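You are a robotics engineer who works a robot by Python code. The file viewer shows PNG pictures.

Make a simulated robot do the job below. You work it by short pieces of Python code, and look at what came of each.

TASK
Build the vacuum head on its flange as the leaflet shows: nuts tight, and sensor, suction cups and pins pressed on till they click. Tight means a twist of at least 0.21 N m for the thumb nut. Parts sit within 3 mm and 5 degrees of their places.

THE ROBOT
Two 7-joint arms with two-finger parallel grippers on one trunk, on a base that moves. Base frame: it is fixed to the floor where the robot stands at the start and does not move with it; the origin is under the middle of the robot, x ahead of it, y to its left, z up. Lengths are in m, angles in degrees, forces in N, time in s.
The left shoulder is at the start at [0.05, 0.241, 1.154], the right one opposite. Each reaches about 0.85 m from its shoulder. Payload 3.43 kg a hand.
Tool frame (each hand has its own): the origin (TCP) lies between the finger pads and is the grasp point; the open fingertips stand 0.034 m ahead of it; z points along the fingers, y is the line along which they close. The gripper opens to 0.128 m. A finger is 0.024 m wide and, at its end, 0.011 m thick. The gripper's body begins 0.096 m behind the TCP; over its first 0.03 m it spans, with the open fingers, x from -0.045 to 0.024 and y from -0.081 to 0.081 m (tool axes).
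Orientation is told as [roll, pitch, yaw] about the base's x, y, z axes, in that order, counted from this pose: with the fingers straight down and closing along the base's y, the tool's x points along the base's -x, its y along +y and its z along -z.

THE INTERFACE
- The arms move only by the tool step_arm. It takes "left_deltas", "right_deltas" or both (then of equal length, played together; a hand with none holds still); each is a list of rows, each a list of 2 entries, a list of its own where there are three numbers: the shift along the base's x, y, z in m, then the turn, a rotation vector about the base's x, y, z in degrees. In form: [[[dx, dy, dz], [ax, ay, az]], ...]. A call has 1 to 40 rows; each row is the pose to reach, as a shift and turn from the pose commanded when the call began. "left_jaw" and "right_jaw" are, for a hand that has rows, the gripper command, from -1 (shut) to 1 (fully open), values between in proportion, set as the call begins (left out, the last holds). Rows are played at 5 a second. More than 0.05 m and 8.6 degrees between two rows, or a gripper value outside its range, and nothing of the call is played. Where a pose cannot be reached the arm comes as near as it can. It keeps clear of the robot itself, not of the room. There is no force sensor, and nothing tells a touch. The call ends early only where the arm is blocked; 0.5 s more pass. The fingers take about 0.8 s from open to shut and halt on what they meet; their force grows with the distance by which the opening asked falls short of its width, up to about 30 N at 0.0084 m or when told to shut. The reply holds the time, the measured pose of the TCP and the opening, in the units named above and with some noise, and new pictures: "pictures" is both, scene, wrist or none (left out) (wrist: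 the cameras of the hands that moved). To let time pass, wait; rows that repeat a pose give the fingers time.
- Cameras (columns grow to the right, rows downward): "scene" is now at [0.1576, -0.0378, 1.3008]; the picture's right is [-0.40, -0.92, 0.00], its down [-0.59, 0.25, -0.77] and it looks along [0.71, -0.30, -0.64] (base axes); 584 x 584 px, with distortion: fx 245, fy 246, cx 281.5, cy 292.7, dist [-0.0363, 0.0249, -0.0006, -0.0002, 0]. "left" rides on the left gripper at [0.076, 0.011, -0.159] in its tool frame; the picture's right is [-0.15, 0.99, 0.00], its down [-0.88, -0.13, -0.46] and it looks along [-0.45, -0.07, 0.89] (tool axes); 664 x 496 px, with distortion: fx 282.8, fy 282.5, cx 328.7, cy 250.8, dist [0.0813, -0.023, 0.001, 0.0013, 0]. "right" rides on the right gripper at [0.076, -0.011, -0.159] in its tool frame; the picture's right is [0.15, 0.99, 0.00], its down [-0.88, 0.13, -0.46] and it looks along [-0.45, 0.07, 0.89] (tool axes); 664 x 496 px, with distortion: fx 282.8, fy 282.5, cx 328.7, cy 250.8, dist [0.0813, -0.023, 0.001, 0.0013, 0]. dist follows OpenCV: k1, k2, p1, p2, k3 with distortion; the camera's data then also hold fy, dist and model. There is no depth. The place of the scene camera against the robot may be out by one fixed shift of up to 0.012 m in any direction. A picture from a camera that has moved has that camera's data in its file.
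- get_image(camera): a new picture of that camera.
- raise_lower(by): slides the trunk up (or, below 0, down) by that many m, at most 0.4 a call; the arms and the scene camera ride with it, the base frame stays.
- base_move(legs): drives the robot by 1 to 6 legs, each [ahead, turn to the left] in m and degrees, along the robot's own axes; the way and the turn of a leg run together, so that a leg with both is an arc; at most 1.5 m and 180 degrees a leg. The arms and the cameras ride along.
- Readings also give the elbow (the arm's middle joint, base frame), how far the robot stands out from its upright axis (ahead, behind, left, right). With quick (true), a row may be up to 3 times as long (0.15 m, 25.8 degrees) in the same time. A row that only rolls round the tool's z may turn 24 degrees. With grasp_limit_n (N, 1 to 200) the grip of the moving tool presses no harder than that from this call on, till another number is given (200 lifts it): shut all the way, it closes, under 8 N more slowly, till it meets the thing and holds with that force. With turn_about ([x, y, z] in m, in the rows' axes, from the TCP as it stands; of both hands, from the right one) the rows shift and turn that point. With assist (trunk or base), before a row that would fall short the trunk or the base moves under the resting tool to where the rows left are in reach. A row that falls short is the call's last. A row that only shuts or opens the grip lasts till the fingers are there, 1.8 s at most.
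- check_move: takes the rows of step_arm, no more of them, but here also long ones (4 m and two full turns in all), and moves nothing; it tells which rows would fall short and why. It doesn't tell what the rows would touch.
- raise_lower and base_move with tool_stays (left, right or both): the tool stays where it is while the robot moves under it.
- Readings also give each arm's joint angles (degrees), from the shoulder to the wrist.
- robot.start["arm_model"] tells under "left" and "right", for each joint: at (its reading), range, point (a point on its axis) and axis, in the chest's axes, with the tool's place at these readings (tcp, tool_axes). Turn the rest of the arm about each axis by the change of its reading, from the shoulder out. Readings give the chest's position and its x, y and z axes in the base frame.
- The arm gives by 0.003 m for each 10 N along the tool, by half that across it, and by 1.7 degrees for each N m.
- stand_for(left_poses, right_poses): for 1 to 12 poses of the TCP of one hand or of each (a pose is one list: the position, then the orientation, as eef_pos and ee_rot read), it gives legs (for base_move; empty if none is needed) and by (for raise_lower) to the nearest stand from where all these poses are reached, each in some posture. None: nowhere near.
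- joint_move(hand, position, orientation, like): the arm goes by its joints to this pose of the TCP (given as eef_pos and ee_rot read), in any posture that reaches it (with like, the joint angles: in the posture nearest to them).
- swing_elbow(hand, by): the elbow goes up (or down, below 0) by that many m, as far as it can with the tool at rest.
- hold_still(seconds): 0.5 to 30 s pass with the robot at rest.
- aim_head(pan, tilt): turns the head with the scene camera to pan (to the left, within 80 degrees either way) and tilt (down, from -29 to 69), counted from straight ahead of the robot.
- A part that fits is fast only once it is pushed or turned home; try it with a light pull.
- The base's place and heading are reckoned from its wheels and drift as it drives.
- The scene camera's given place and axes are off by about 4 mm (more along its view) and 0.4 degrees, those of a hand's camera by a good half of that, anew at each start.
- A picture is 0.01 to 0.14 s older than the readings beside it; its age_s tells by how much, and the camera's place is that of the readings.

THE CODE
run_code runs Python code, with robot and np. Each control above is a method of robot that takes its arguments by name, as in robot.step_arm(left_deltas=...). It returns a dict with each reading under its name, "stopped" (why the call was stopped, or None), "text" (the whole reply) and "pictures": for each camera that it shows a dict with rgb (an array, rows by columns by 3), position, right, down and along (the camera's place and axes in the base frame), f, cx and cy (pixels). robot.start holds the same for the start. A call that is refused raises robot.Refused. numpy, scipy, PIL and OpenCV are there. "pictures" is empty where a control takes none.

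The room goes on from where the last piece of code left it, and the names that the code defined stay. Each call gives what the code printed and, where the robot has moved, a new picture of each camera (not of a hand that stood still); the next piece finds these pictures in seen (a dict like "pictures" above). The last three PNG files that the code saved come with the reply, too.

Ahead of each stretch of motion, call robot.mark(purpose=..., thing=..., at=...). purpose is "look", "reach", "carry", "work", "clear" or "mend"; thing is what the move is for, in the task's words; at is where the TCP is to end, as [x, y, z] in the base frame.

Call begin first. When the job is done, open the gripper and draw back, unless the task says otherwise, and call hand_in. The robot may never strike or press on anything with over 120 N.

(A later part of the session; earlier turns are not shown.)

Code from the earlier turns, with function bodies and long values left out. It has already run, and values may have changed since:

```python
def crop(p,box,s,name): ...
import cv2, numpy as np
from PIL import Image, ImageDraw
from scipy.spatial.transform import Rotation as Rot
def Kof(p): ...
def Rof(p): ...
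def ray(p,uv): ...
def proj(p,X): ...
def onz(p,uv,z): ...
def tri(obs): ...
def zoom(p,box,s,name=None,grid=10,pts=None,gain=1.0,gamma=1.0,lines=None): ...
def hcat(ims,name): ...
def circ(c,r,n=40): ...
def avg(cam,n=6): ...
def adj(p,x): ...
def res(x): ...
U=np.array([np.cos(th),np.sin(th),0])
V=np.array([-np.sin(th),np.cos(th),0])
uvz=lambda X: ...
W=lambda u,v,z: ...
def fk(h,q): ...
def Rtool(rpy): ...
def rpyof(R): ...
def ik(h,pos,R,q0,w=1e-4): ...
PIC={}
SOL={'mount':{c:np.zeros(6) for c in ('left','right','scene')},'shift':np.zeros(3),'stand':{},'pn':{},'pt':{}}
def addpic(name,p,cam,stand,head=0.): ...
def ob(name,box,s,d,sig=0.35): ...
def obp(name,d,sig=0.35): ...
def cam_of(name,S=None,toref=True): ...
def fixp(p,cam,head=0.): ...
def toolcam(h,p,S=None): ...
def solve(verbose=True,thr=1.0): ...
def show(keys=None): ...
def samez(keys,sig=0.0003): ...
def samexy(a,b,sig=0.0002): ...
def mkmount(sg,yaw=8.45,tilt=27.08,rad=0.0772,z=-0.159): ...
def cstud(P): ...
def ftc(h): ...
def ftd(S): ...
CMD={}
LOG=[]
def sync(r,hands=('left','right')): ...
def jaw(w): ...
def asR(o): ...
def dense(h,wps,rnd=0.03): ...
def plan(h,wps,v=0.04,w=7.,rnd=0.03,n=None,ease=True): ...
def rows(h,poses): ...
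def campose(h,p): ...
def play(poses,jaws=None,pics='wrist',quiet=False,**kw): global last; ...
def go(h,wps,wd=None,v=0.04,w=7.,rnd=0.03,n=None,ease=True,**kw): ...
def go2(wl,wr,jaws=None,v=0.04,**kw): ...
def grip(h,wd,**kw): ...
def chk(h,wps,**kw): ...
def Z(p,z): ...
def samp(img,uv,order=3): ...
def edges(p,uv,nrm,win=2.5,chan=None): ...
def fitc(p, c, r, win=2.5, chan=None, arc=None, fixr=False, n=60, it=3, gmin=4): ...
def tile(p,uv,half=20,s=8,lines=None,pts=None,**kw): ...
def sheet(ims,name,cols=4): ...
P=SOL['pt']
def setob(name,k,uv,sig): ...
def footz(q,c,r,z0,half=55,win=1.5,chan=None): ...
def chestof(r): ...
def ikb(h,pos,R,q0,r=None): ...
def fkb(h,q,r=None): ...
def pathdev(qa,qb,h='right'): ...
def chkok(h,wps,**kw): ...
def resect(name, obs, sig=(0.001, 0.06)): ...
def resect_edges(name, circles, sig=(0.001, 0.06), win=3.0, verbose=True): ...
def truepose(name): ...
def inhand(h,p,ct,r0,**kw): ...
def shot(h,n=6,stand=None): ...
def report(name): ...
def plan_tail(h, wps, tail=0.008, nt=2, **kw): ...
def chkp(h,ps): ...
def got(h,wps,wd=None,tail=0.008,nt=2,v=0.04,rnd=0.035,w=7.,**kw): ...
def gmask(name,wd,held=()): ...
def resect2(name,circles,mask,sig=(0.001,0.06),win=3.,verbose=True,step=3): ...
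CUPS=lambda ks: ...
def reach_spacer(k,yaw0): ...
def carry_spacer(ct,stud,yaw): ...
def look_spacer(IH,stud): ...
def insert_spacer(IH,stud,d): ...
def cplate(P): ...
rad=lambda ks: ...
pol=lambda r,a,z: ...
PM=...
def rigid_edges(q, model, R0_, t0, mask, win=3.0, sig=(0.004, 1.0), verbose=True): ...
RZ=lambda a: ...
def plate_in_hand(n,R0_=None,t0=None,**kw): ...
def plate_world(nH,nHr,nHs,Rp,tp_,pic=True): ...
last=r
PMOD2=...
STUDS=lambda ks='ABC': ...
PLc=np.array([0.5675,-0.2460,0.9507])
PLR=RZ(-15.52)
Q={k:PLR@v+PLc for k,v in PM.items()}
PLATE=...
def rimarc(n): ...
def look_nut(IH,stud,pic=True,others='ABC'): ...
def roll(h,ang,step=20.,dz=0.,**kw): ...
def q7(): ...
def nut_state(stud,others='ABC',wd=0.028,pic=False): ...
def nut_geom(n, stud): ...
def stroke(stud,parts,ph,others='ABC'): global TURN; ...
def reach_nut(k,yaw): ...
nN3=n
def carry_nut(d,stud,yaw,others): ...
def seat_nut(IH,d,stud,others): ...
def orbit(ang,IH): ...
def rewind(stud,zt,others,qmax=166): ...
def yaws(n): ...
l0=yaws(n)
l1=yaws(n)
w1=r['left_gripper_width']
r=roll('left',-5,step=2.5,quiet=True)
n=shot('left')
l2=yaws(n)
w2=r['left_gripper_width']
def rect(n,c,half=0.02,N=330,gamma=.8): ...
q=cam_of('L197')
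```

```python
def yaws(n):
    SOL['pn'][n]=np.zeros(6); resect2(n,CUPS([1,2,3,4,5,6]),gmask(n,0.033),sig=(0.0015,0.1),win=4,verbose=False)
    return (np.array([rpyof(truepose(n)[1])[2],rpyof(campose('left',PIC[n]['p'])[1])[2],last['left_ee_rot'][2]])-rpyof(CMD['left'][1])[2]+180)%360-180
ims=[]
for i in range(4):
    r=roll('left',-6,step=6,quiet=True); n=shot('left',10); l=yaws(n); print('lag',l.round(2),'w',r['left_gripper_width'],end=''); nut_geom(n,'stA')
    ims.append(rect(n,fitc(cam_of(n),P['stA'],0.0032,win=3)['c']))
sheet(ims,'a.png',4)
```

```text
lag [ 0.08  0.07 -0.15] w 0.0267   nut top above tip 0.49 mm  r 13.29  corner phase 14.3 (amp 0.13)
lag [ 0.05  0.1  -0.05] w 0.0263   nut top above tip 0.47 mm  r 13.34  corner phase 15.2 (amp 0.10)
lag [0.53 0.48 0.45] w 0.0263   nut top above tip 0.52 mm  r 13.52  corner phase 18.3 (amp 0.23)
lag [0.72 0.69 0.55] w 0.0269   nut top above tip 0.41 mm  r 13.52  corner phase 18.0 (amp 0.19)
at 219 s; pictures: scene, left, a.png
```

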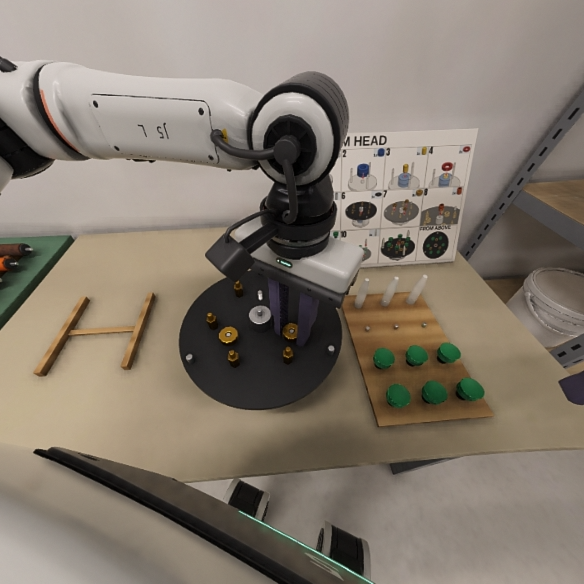

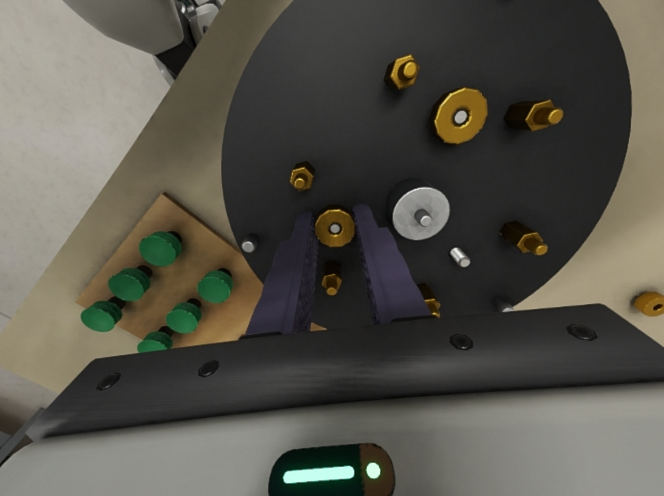

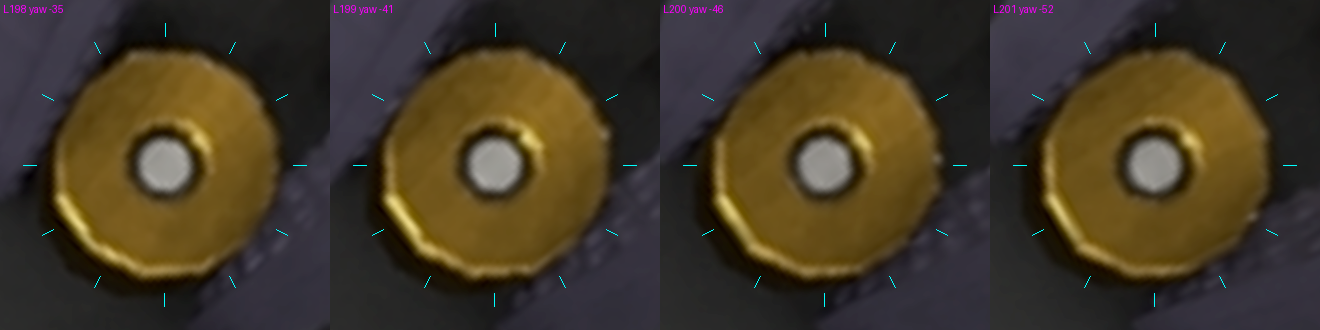

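```python
def set_assembly(da):
    global PLR,Q,PLATE
    Rr=RZ(da); c=P['flg']
    for k in 'ABC': P['st'+k]=c+Rr@(P['st'+k]-c)
    PLR=Rr@PLR; Q={k:PLR@v+PLc for k,v in PM.items()}
    PLATE=[(Q['c'],0.1302,None,None),(Q['hub'],0.0171,None,None)]+[(Q[k],0.0042,(0,120),None) for k in ('pgA','pgB','pgC')]*2
R,t,E2=rigid_edges(cam_of(n),PMOD2,RZ(-0.9)@PLR,PLc,gmask(n,0.033),sig=(0.002,0.5),win=4); da=np.degrees(Rot.from_matrix(R@PLR.T).as_rotvec())[2]; print(da)
set_assembly(da)
robot.mark(purpose='clear',thing='thumb nut',at=list(Z(CMD['left'][0],1.045)))
r=grip('left',0.033,quiet=True,pics='none')
q=cam_of(nN3); f=fitc(q,onz(q,(362,304),0.8684),0.005,win=3); print(f['c']); P['nut2']=f['c'].copy()
d,n=reach_nut('nut2',20)
```

```text
fit d [ 0.15 -0.34 -0.46] [-0.05 -0.16 -0.01] n 57 med px 0.07
-0.9142988457662522
[ 0.9144 -0.2216  0.8684]
left t=224.3 cmd [ 0.9139 -0.2221  0.8928] err [ 0.4 -0.5  0.2] rot [0.1, 0.2, 19.8] w 0.0456 camerr [-1.14 -0.23  0.7 ] [ 0.07  0.24 -0.28]
[90.8, 37.3, -98.1, 46.7, -84.1, 85.1, -110.8]
L202 true [ 0.9127 -0.2223  0.8935] [ 0.15  0.2  19.72] true-cmd [-1.14 -0.23  0.7 ]
[ 0.9132 -0.2218  0.8684] 0.013537931806227794 [ 0.913  -0.2219  0.8684] 0.004802616912449116 [-0.0007  0.0002  0.0251]
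at 224 s; pictures: scene, left, a.png
```

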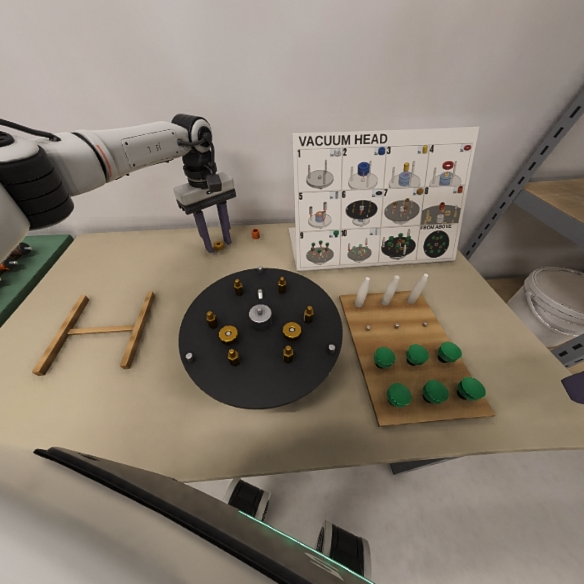

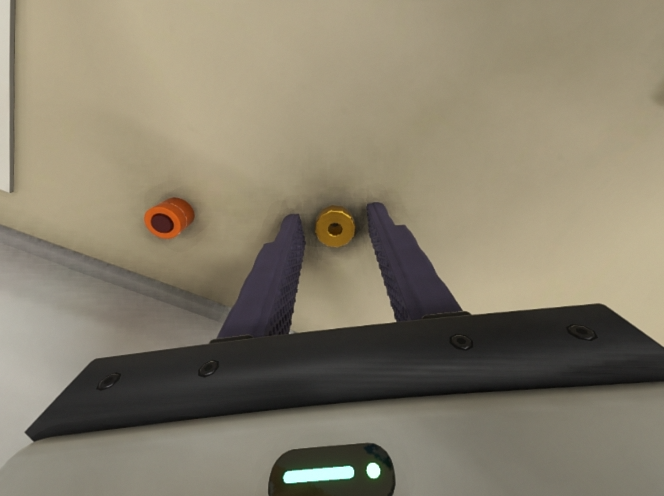

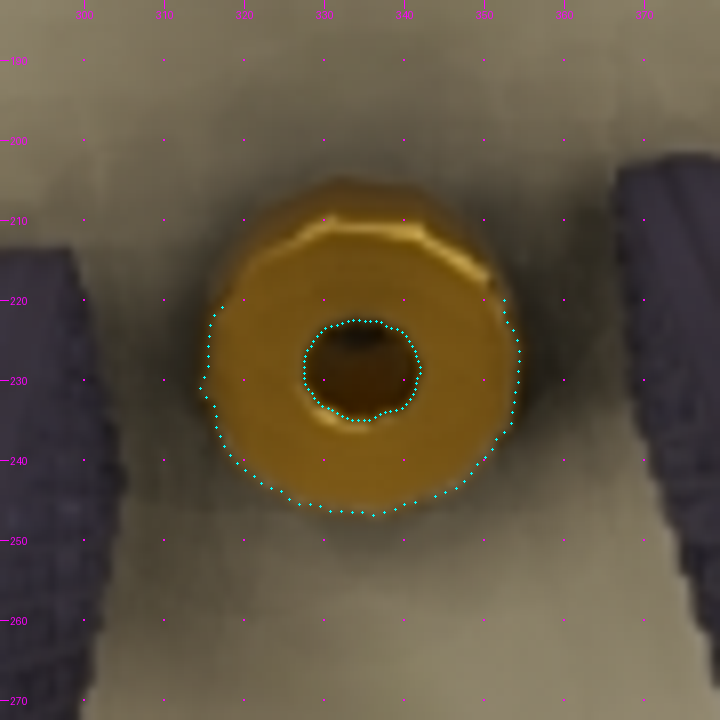

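```python
nN2=n
IH,d=carry_nut(d,'stC',244.,'AB')
```

```text
left t=225.8 cmd [ 0.9142 -0.2216  0.8893] err [-0.2 -1.1 -0.2] rot [0.1, 0.3, 19.8] w 0.0268 camerr [ 0.46 -0.35 -0.05] [ 0.08  0.21 -0.2 ]
[0.0001 0.0005 0.0216] 0.00481159263919946 [-0.0001 -0.0001  0.0216] 0.013399749219118956
left t=232.9 cmd [ 0.6204 -0.2593  1.0114] err [-0.1 -0.5  1.4] rot [0.2, 0.3, -116.3] w 0.0268 camerr [ 0.35 -0.46 -0.05] [ 0.18 -0.34 -0.26]
[122.7, 40.2, -111.8, 111.5, -67.2, 82.2, 169.0]
L204 pn [-0.84 -0.48  0.75] [ 0.064 -0.06   0.147] n 172 med px 0.13
L204 true [ 0.6203 -0.2602  1.012 ] [   0.25    0.39 -116.11] true-cmd [-0.16 -0.87  0.59]
hole [ 0.0002 -0.0002  0.0216] 0.005033022899499141 outer [0.0004 0.0003 0.0216] 0.013565501753728861
off [-0.0876 -0.9855 -9.2015]
at 233 s; pictures: scene, left, a.png
```

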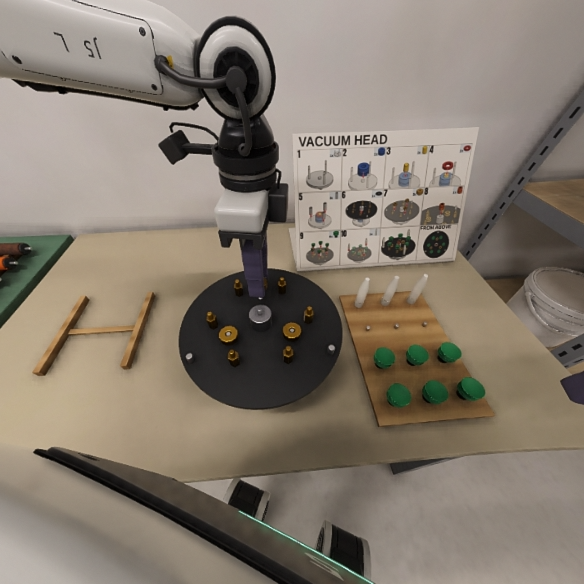

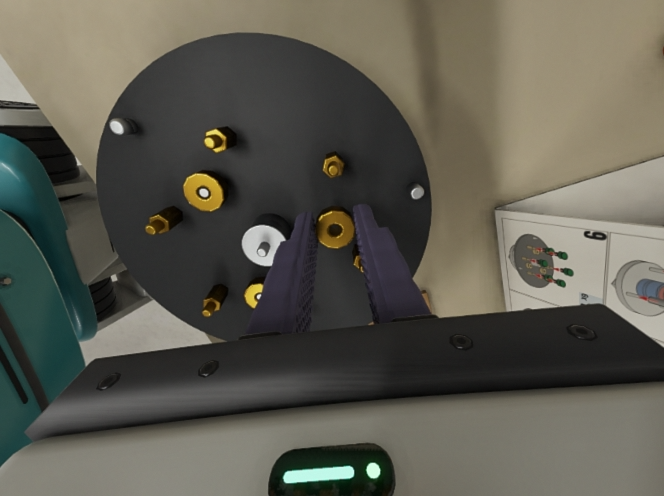

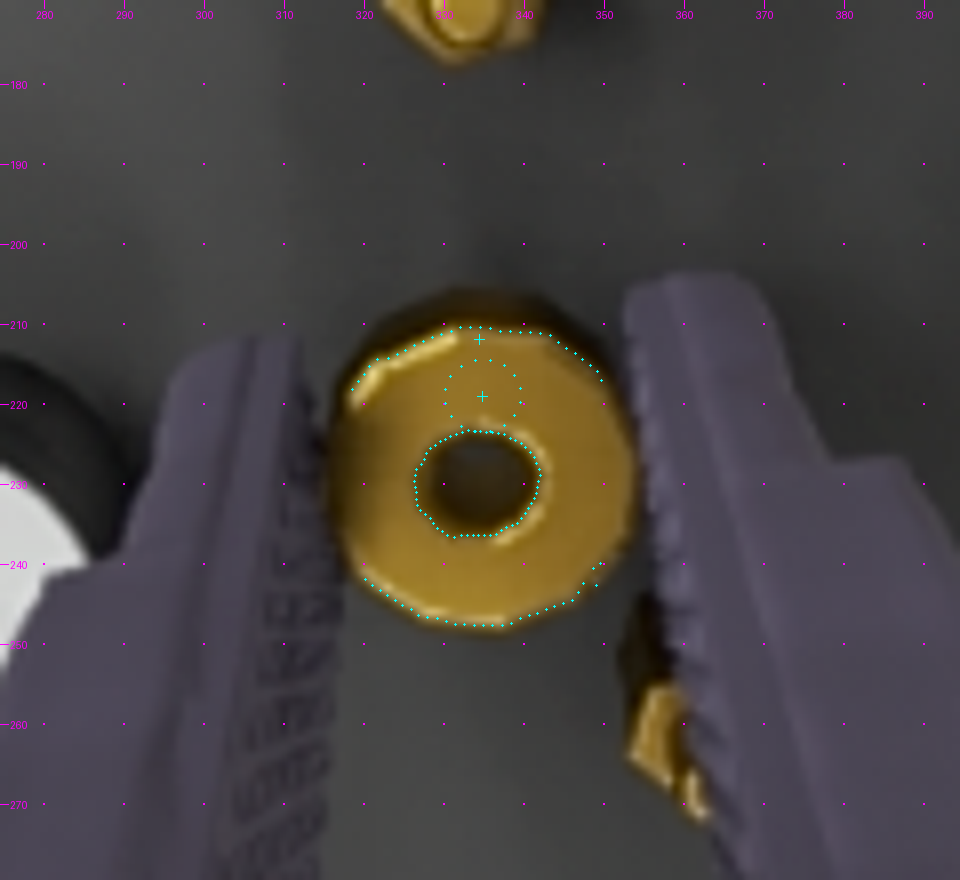

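```python
robot.mark(purpose='carry',thing='thumb nut',at=list(Z(CMD['left'][0],0.993)))
d,n=seat_nut(IH,d+[0,0,-0.0005],'stC','AB'); nut_geom(n,'stC'); print(q7())
```

```text
left t=234.8 cmd [ 0.6203 -0.2603  0.9901] err [ 0.2 -1.3  3.7] rot [0.2, 0.4, -116.2] w 0.0268 camerr [0.28 0.35 4.45] [ 0.27 -0.18 -0.18]
L205 pn [-0.78 -1.06 -0.61] [ 0.035 -0.177  0.101] n 168 med px 0.13
L205 true [ 0.6204 -0.261   0.9938] [   0.18    0.43 -116.08] true-cmd [ 0.09 -0.69  3.69]
hole [ 0.0002 -0.0001  0.0216] 0.005060203501327106 outer [0.0005 0.0003 0.0216] 0.013557946281959768
off [-0.2297 -0.2216  8.9902]
   nut top above tip 4.00 mm  r 12.89  corner phase 7.5 (amp 0.10)
169.4
at 235 s; pictures: scene, left, a.png
```

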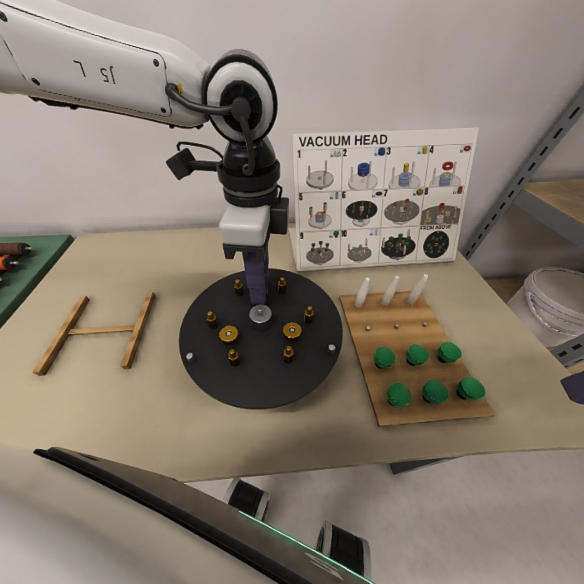

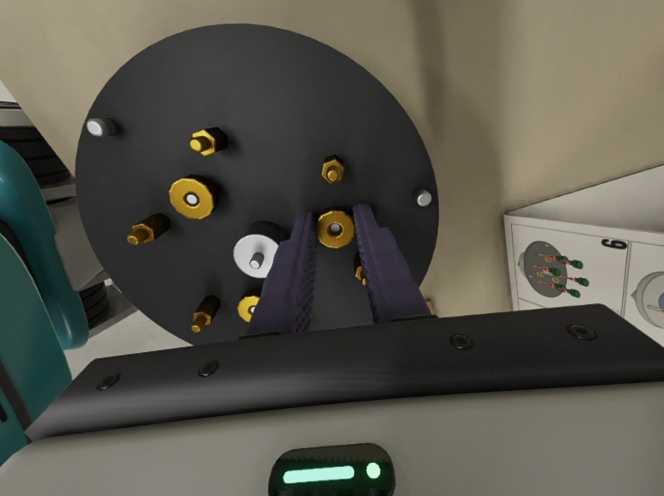

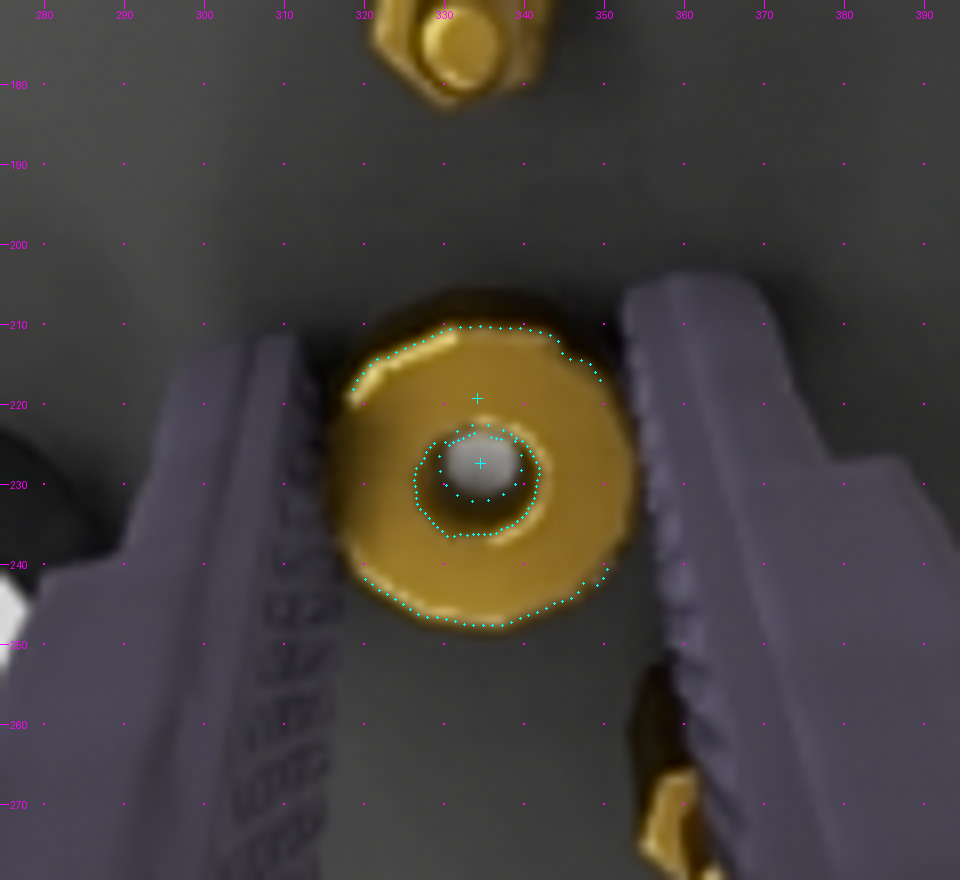

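```python
robot.mark(purpose='work',thing='thumb nut',at=list(Z(CMD['left'][0],0.988)))
a=(q7()+167)/0.975; r=roll('left',-a,step=23.5,quiet=True); TURN=a; n,tp=nut_state('stC','AB'); nut_geom(n,'stC'); print([k for k in r if 'reach' in k])
for i in range(2):
    ph,tp=rewind('stC',0.9892,'AB',qmax=169)
    z0=tp[2]; ok=stroke('stC',[(q7()+167)/0.975],ph,'AB'); print([k for k in last if 'reach' in k])
    assert not last['stopped']
ph,tp=rewind('stC',0.9892,'AB',qmax=169)
ok=stroke('stC',[1305-TURN],ph,'AB'); print(last['left_ee_rot'],rpyof(CMD['left'][1]))
```

```text
L206 true [ 0.6205 -0.2611  0.9925] true-cmd [ 0.16 -0.76  2.37] lag [ 0.18 -0.19  0.32] axis off [-0.19 -0.1 ] q7 -171.2 w 0.0268
   nut top above tip 3.37 mm  r 14.17  corner phase 23.3 (amp 0.20)
[]
L207 true [ 0.6211 -0.2625  0.9905] true-cmd [ 0.77 -2.21  0.43] lag [ 0.19 -0.2   0.18] axis off [-0.79  1.35] q7 -171.2 w 0.032
L208 true [ 0.6204 -0.2607  0.9891] true-cmd [ 0.55 -1.44  0.36] lag [-0.15 -0.44 -0.12] axis off [-0.18 -0.2 ] q7 171.4 w 0.0261
   nut top above tip 2.87 mm  r 12.65  corner phase 20.5 (amp 0.13)
L209 true [ 0.6205 -0.2609  0.9878] true-cmd [ 0.67 -1.64 -0.92] lag [ 0.32 -0.21  0.06] axis off [-0.21 -0.29] q7 -171.8 w 0.0261
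   nut top above tip 2.07 mm  r 14.40  corner phase 6.1 (amp 0.24)
   turned 692.102564102564 phase slip 2.7
[]
L210 true [ 0.6208 -0.2611  0.9891] true-cmd [ 0.9  -1.78  0.38] lag [ 0.29 -0.25  0.09] axis off [-0.46 -0.14] q7 -171.8 w 0.0321
L211 true [ 0.6205 -0.2607  0.9889] true-cmd [ 0.62 -1.39  0.1 ] lag [-0.01 -0.44 -0.13] axis off [-0.25 -0.32] q7 171.5 w 0.0271
   nut top above tip 1.87 mm  r 12.73  corner phase 5.6 (amp 0.17)
L212 true [ 0.6205 -0.2607  0.9876] true-cmd [ 0.69 -1.43 -1.17] lag [ 0.09 -0.21  0.02] axis off [-0.23 -0.39] q7 -171.7 w 0.0271
   nut top above tip 1.01 mm  r 14.37  corner phase 22.9 (amp 0.13)
   turned 1039.2820512820513 phase slip 4.5
[]
L213 true [ 0.6191 -0.2602  0.9889] true-cmd [-0.71 -0.87  0.16] lag [ 0.05 -0.25 -0.12] axis off [ 1.14 -0.93] q7 -171.7 w 0.0321
L214 true [ 0.6203 -0.2609  0.9894] true-cmd [-0.4  -0.95  0.34] lag [ 0.11 -0.52  0.01] axis off [-0.16 -0.18] q7 171.4 w 0.027
   nut top above tip 0.75 mm  r 12.82  corner phase 18.2 (amp 0.26)
L215 true [ 0.622  -0.2619  0.9888] true-cmd [ 1.27 -2.   -0.19] lag [0.38 0.12 0.61] axis off [-1.34  0.33] q7 -90.8 w 0.026
   nut top above tip 0.50 mm  r 13.44  corner phase 7.6 (amp 0.13)
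   turned 1305.0 phase slip -14.9
[0.3, 0.2, -20.1] [  0.       0.     -20.5723]
at 264 s; pictures: scene, left, a.png
```

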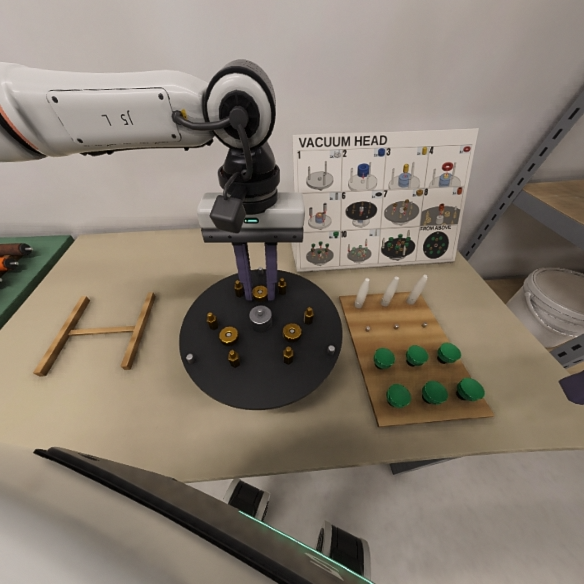

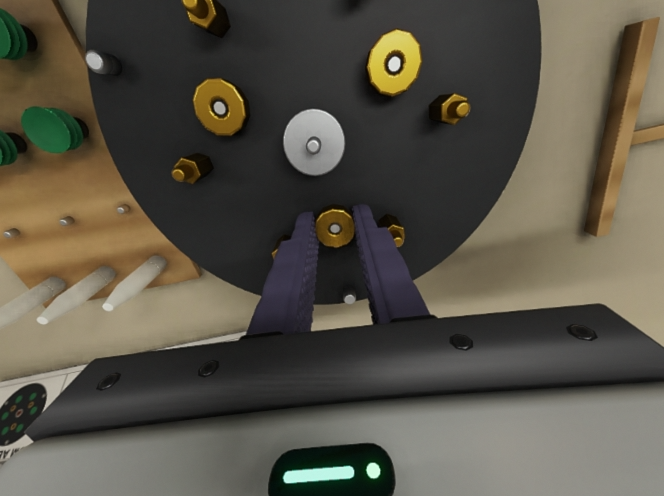

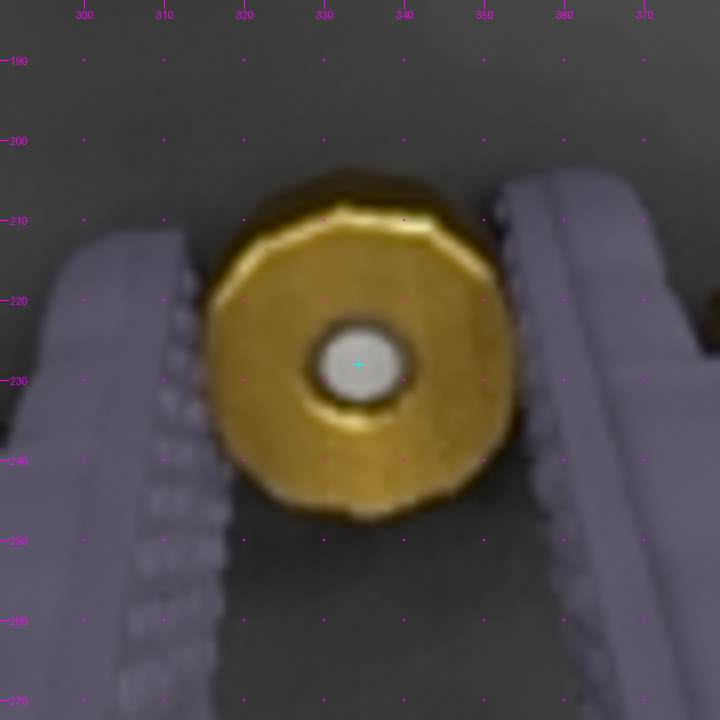

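```python
def yaws(n):
    return (np.array([rpyof(campose('left',PIC[n]['p'])[1])[2],last['left_ee_rot'][2]])-rpyof(CMD['left'][1])[2]+180)%360-180
ims=[]
for i,a in enumerate([15,8,8,7,7]):
    r=roll('left',-a,step=8,quiet=True); n,tp=nut_state('stC','AB'); l=yaws(n); print('   lag',l.round(2),end=''); nut_geom(n,'stC')
    ims.append(rect(n,fitc(cam_of(n),P['stC'],0.0032,win=3)['c'],N=260))
sheet(ims,'a.png',5)
```

```text
L216 true [ 0.622  -0.2627  0.9895] true-cmd [ 1.28 -2.72  0.46] lag [ 0.3  -0.12 -0.01] axis off [-1.54  1.12] q7 -106.2 w 0.0271
   lag [-0.01 -0.13]   nut top above tip 0.42 mm  r 13.62  corner phase 4.7 (amp 0.25)
L217 true [ 0.6212 -0.2622  0.9895] true-cmd [ 0.51 -2.25  0.47] lag [ 0.23 -0.11 -0.23] axis off [-0.8   0.72] q7 -114.1 w 0.0267
   lag [-0.23 -0.13]   nut top above tip 0.46 mm  r 13.33  corner phase 5.8 (amp 0.23)
L218 true [ 0.6211 -0.2623  0.9896] true-cmd [ 0.4  -2.32  0.51] lag [ 0.17 -0.12  0.07] axis off [-0.72  0.85] q7 -121.8 w 0.026
   lag [0.06 0.07]   nut top above tip 0.49 mm  r 13.34  corner phase 6.2 (amp 0.11)
L219 true [ 0.6211 -0.2623  0.9896] true-cmd [ 0.33 -2.4   0.57] lag [ 0.08 -0.05  0.76] axis off [-0.65  1.  ] q7 -128.2 w 0.0261
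   lag [0.67 0.67]   nut top above tip 0.38 mm  r 13.25  corner phase 7.0 (amp 0.25)
L220 true [ 0.621  -0.2624  0.9895] true-cmd [ 0.21 -2.5   0.5 ] lag [ 0.27 -0.1   0.23] axis off [-0.57  1.04] q7 -135.8 w 0.0267
   lag [0.32 0.07]   nut top above tip 0.41 mm  r 13.49  corner phase 7.7 (amp 0.11)
at 267 s; pictures: scene, left, a.png
```

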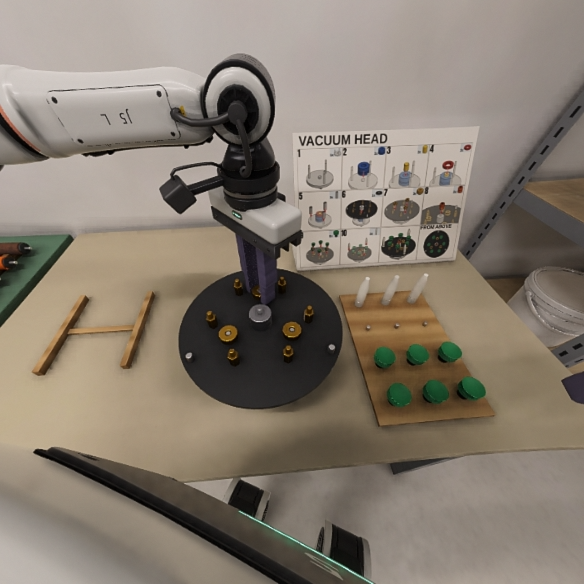

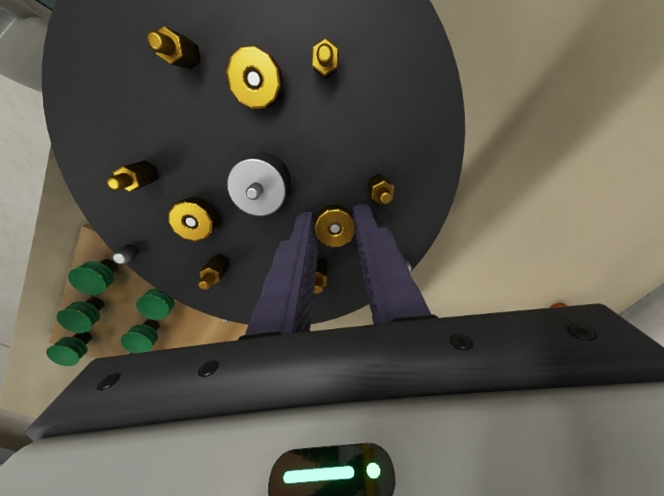

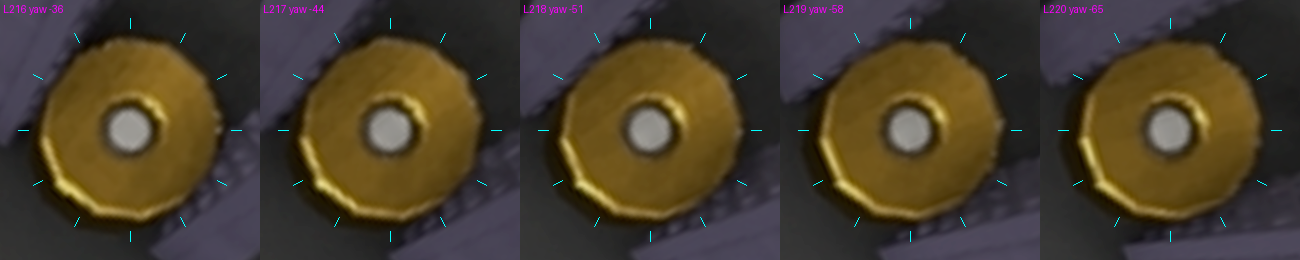

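```python
qa_,qb_=cam_of(nN3),cam_of(nN2); c,e=tri([(qa_,(215.5,271.5)),(qb_,(162.5,223))]); print(c,e)
for it in range(2):
    fa=fitc(qa_,c,0.0115,arc=(0,110),win=3); fb=fitc(qb_,c,0.0115,arc=(0,110),win=3); c,e=tri([(qa_,fa['uv']),(qb_,fb['uv'])]); print(c,e,fa['r'],fb['r'])
SEN=c; print(uvz(SEN),'foot',footz(qb_,c,fb['r'],0.853,win=3,chan=[1,0,-1])[0],footz(qa_,c,fa['r'],0.853,win=3,chan=[1,0,-1])[0])
hcat([tile(qa_,fa['uv'],32,9,lines=[fa['E']],grid=0),tile(qb_,fb['uv']+[6,-4],32,9,lines=[fb['E']],grid=0)],'a.png')
print('table back edge',[uvz(x) for x in onz(qb_,[(2,225),(100,258),(225,304)],0.8524)])
print('leaflet base corner',uvz(onz(qb_,(12,192),0.8544)),uvz(onz(qa_,(73,206),0.8544)))
nS_=shot('scene',8); q=cam_of(nS_); print('leaflet top left',[uvz(x) for x in [tri([(q,(292.5,133)),(cam_of('S2'),(183,193.5))])[0]]])
zoom(q,(285,120,490,280),6,'leaf.png',grid=0)
q=cam_of('L204'); zoom(q,(490,190,664,330),6,'b.png',grid=0)
```

```text
[ 0.9293 -0.333   0.8741] [[0.7, -0.5], [-0.6, 0.7]]
[ 0.9288 -0.3328  0.8746] [[0.6, -0.5], [-0.5, 0.6]] 0.01104821222997246 0.010938902973589112
[ 0.9288 -0.3328  0.8746] [[0.6, -0.5], [-0.5, 0.6]] 0.011013263723854125 0.010904386062516168
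[ 0.9849 -0.0581  0.8746] foot 0.8531827219298151 0.8556524975461448
table back edge [array([ 1.051 , -0.1617,  0.8524]), array([ 1.0486, -0.0995,  0.8524]), array([ 1.0486, -0.0028,  0.8524])]
leaflet base corner [ 1.0201 -0.1549  0.8544] [ 1.0204 -0.1556  0.8544]
leaflet top left [array([ 1.0351, -0.1651,  1.101 ])]
at 267 s; pictures: a.png, leaf.png, b.png
```

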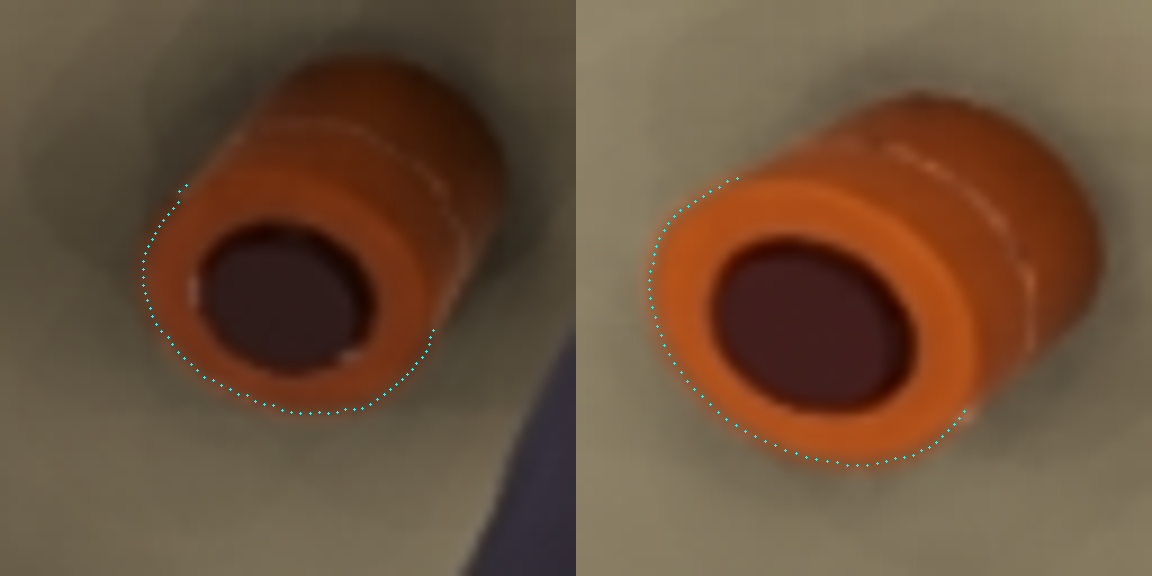

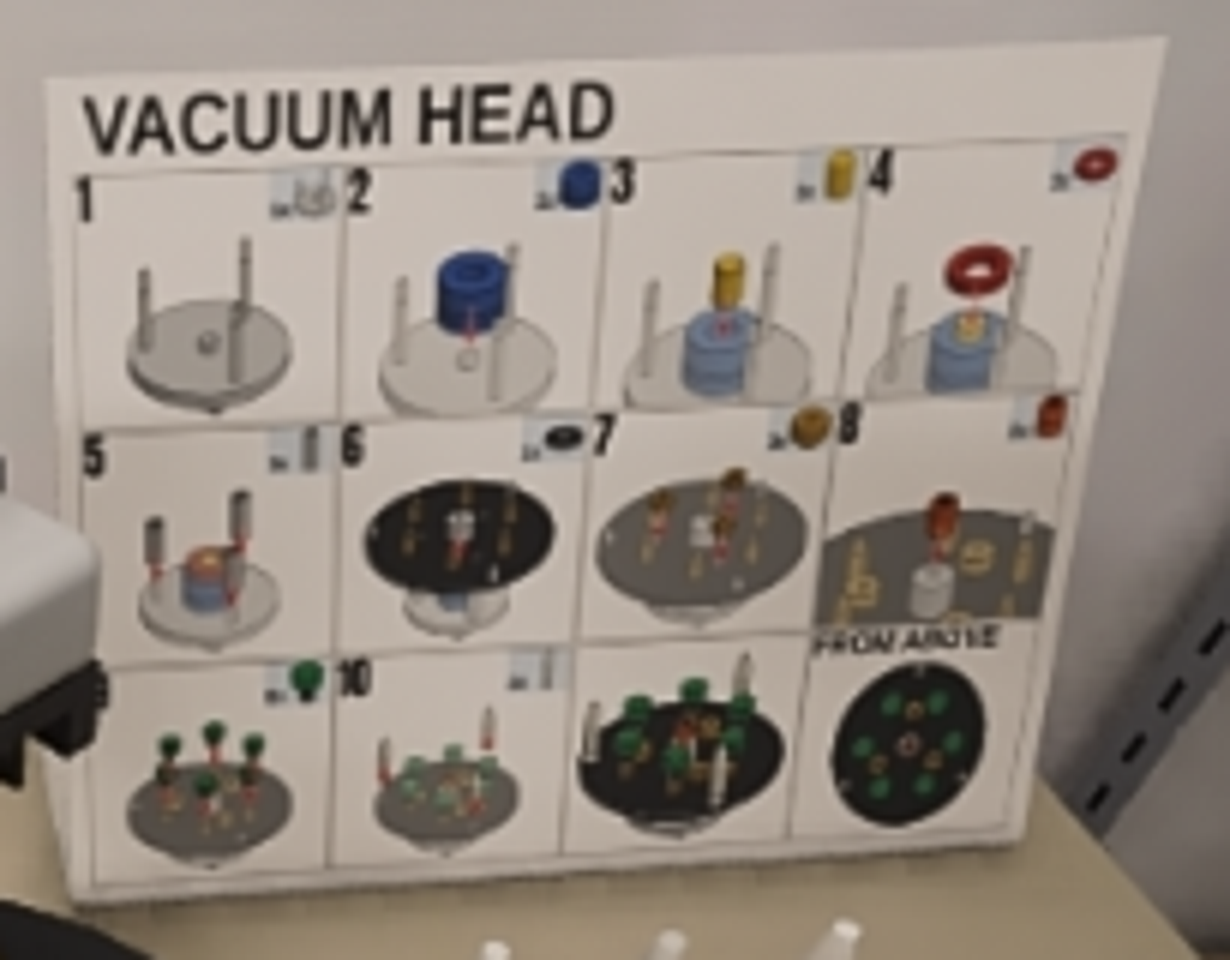

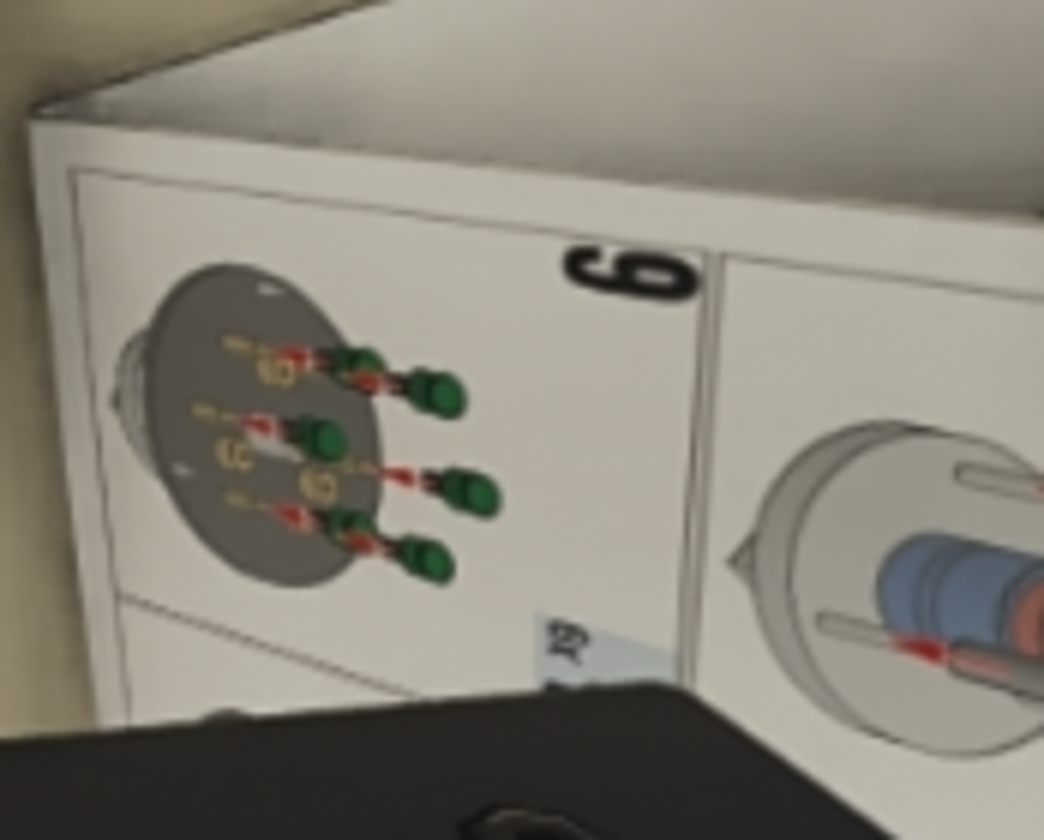

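```python
RS=Rtool([0,-13.5,-27]); print(RS[:,2])
SEN[2]=0.8760
gp=Z(SEN,0.8675); tcp=gp-RS@[0,0,0.026]; pre=tcp-RS@[0,0,0.008]-np.array([0,0,0.0005]); p0=CMD['left'][0]
wps=[(Z(p0,1.045),None),(W(0.80,-0.03,1.045),Rtool([0,-6,-35])),(pre-RS@[0,0,0.06]+0.006*V,RS),(pre,RS)]
ps=plan_tail('left',wps,rnd=0.04); chkp('left',ps)
print(robot.check_move(left_deltas=rows('left',ps+[(tcp,RS),(tcp+0.008*U,RS)]))['text'])
robot.mark(purpose='clear',thing='thumb nut',at=list(Z(p0,1.045)))
r=grip('left',0.033,quiet=True,pics='none')
robot.mark(purpose='reach',thing='sensor',at=list(tcp))
r=play({'left':ps},{'left':0.04}); print(r['left_joint angles'])
n=shot('left',8); tp,tR=report(n); q=cam_of(n); f=fitc(q,SEN,0.011,win=4,arc=(0,130)); print(f['c'],f['r'],SEN)
c,e=tri([(qa_,fa['uv']),(qb_,fb['uv']),(q,f['uv'])]); print(c,e)
tile(q,(335,228),45,8,name='a.png',lines=[f['E']])
```

```text
[ 0.208  -0.106  -0.9724]
every row is in reach
left t=270.8 cmd [ 0.9217 -0.3292  0.9001] err [ 1.1 -1.  -0.5] rot [0.4, -13.3, -27.5] w 0.0398 camerr [ 0.74 -1.34  0.53] [ 0.45  0.03 -0.28]
[88.7, 26.2, -93.7, 42.7, -94.8, 75.0, -149.4]
L222 true [ 0.9224 -0.3305  0.9006] [  0.4  -13.27 -27.37] true-cmd [ 0.74 -1.34  0.53]
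[ 0.9287 -0.3319  0.876 ] 0.010870053883186629 [ 0.9288 -0.3328  0.876 ]
[ 0.929  -0.3327  0.8747] [[0.6, -0.1], [-0.3, 1.0], [-0.7, -0.3]]
at 271 s; pictures: scene, left, a.png
```

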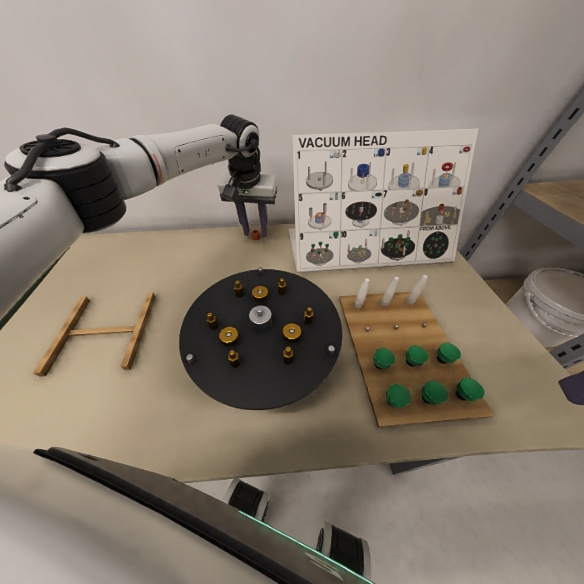

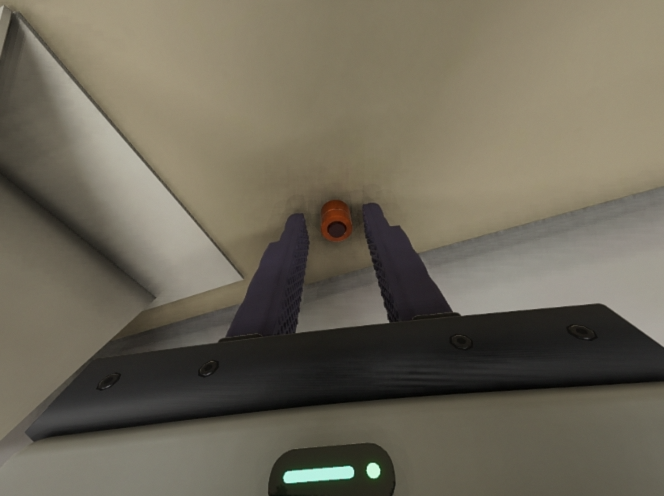

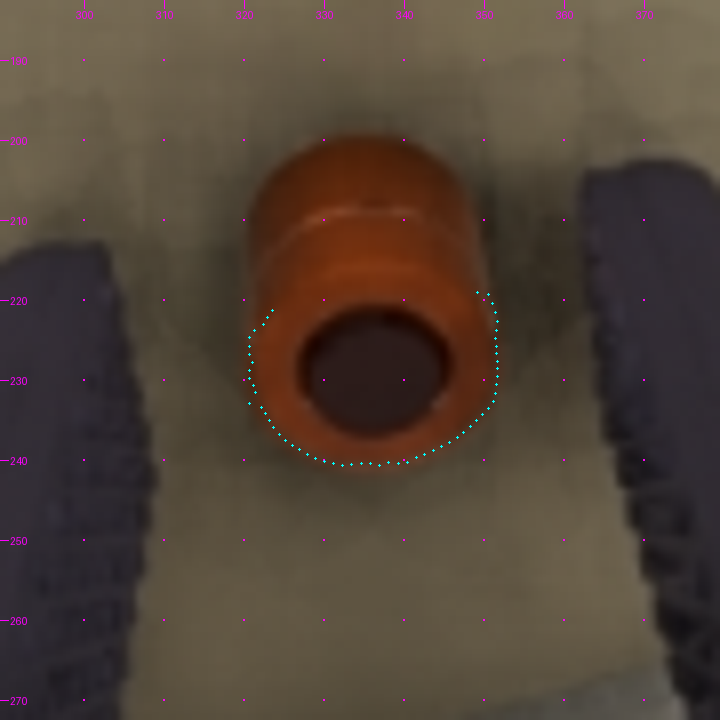

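```python
zb=footz(q,f['c'],0.011,0.853,win=3,chan=[1,0,-1])[0]; print('foot',zb); HS=0.876-zb; print('height',HS)
SENc=f['c'].copy()
tcp=Z(SENc,0.8675)-RS@[0,0.0003,0.026]; d=tcp-tp; p0,R_=CMD['left']
r=play({'left':[(p0+d*0.6,R_),(p0+d,R_)]},pics='none',quiet=True)
r=grip('left',0.0)
assert 0.018<r['left_gripper_width']<0.024
n=shot('left',8); tp,tR=report(n)
SMOD=[([0,0,HS],0.011,[(0,45),(180,45)],None),([0,0,0],0.011,(180,55),None),([0,0,HS+0.001],0.0066,None,None)]
Rs0=tR.T; ts0=tR.T@(Z(SENc,zb)-tp); print(ts0)
def held(h,n,MOD,R0_,t0,wd,sig=(0.001,0.3)):
    q=toolcam(h,PIC[n]['p']); R,t,E=rigid_edges(q,MOD,R0_,t0,np.zeros((496,664),np.uint8),sig=sig,win=2.5); print('held t',(t*1e3).round(2)); return R,t,E
Rs,ts,E=held('left',n,SMOD,Rs0,ts0,0.022)
im1=tile(PIC[n]['p'],(335,225),35,9,lines=[E],gamma=.6)
Rw=Rtool([0,-13.5,-27]); tg=Z(Q['hubpin'],Q['hubpin'][2]+0.008)-Rw@ts-np.array([0.0,-0.0012,0.0005]); p0=CMD['left'][0]
robot.mark(purpose='carry',thing='sensor',at=list(tg-[0,0,0.017]))
r=got('left',[(p0-RS@[0,0,0.07]+0.005*V,None),(W(0.80,-0.04,1.06),None),(Z(tg,1.065),Rw),(tg,Rw)],rnd=0.04); print(r['left_joint angles'])
def look_held(h,MOD,Rs,ts,tgt,wd,refs,hmask,gam=.7,sig=(0.0005,0.3)):
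    n=shot(h,8); M=gmask(n,wd); q=toolcam(h,PIC[n]['p'])
    cv2.fillConvexPoly(M,cv2.convexHull(np.round(proj(q,np.r_[circ([0,0,0],hmask[0]+.002,16),circ([0,0,hmask[1]],hmask[0]+.002,16)]@Rs.T+ts)).astype(np.int32)),1)
    E1=resect2(n,refs,M,sig=(0.002,0.3),win=4); tp,tR=report(n)
    R,t,E=held(h,n,MOD,Rs,ts,wd,sig); b=tp+tR@t; ax=tR@R[:,2]; print('off',((tgt-b)*1e3).round(2),'axis tilt',np.degrees(ax[:2]).round(2))
    q=cam_of(n); tile(q,(331,222),50,8,name='a.png',lines=[E,E1,proj(q,circ(tgt,0.0033,16))],pts=proj(q,[tgt]),gamma=gam)
    return tgt-b,R,t,n
NUTS=lambda:[(P['st'+k],0.0031,None,None) for k in 'ABC']
d,Rs,ts,n=look_held('left',SMOD,Rs,ts,Q['hubpin'],0.022,PLATE+NUTS(),(0.011,HS)); im1.save('b.png')
```

```text
foot 0.856407993489693
height 0.019592006510307014
left t=272.6 cmd [ 0.9224 -0.3281  0.8922] err [-0.6 -0.6 -1.2] rot [0.4, -13.3, -27.5] w 0.0207 camerr [ 0.87 -0.36 -0.03] [ 0.43 -0.03 -0.21]
L223 true [ 0.9232 -0.3285  0.8922] [  0.41 -13.33 -27.3 ] true-cmd [ 0.87 -0.36 -0.03]
[ 0.002  -0.0009  0.0363]
fit d [ 1.11  1.2  -0.12] [-0.03  0.04  0.01] n 31 med px 0.2
held t [ 3.14  0.34 36.2 ]
left t=276.2 cmd [ 0.5625 -0.2427  1.0299] err [ 0.6 -0.1 -0.3] rot [0.4, -13.3, -27.5] w 0.0207 camerr [ 0.11 -0.25 -1.02] [ 0.44 -0.07 -0.3 ]
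[111.7, 40.7, -88.7, 130.2, -80.5, 94.4, -77.7]
L224 pn [-0.24 -1.66  0.64] [ 0.071 -0.053  0.134] n 198 med px 0.13
L224 true [ 0.5626 -0.2442  1.0295] [  0.53 -13.38 -27.29] true-cmd [ 0.12 -1.53 -0.36]
fit d [ 0.04 -0.07 -0.27] [-0.05  0.03  0.01] n 30 med px 0.33
held t [ 3.17  0.28 35.93]
off [-0.07  0.04 -7.39] axis tilt [-0.07 -0.19]
at 276 s; pictures: scene, left, a.png, b.png
```

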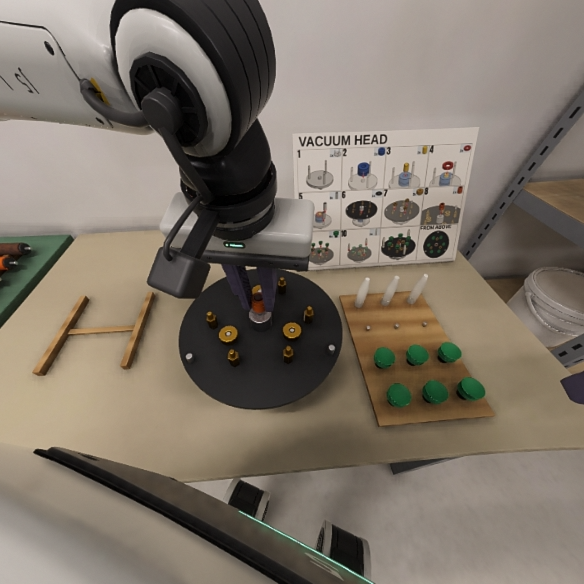

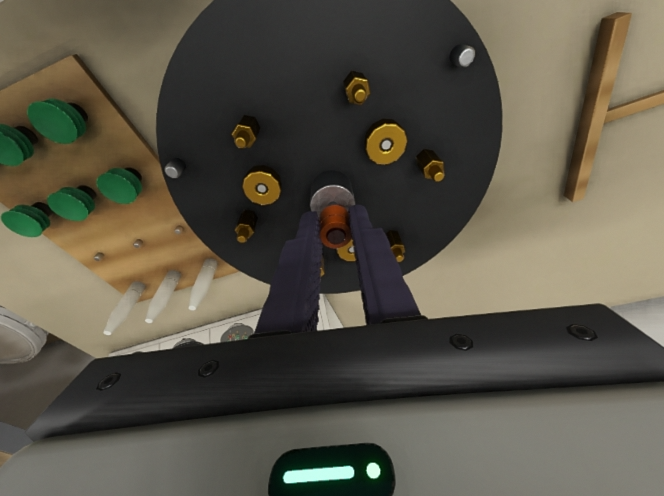

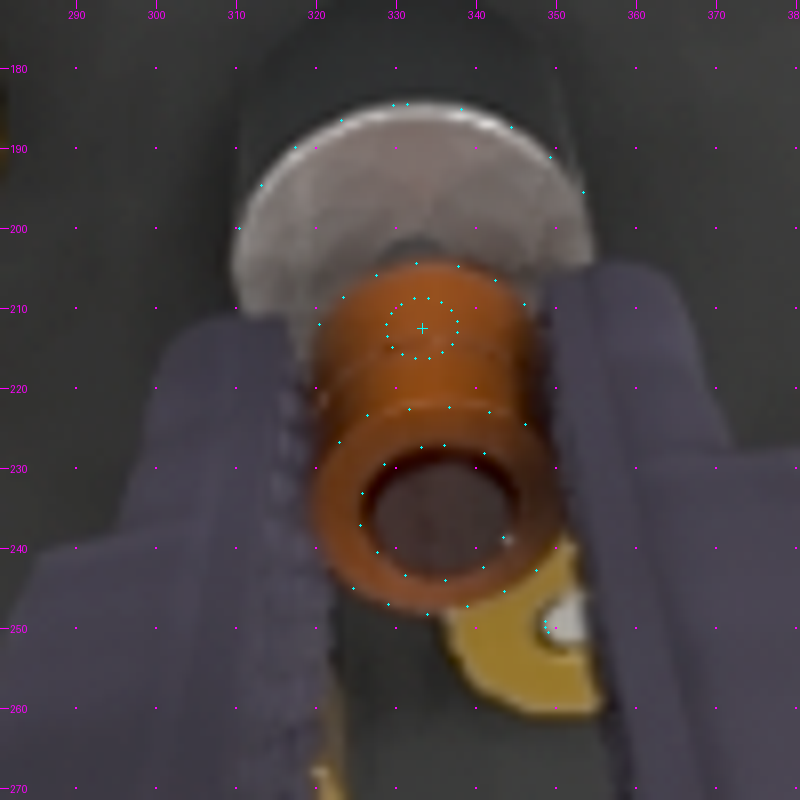

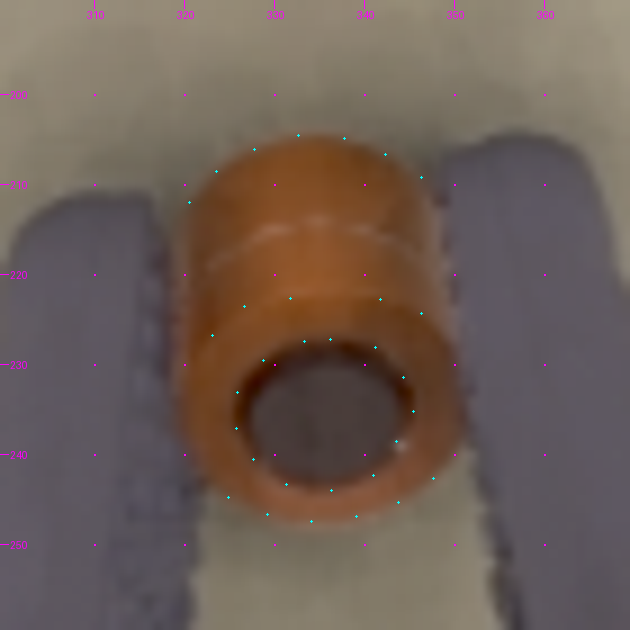

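```python
from PIL import Image
pl=avg('left',6); psc=avg('scene',6); pr_=avg('right',4)
Image.fromarray(np.clip(pl['rgb'],0,255).astype(np.uint8)).save('a.png')
Image.fromarray(np.clip(psc['rgb'],0,255).astype(np.uint8)).resize((1168,1168),Image.LANCZOS).save('b.png')
Image.fromarray(np.clip(pr_['rgb'],0,255).astype(np.uint8)).save('c.png')
```

```text
at 276 s; pictures: a.png, b.png, c.png
```

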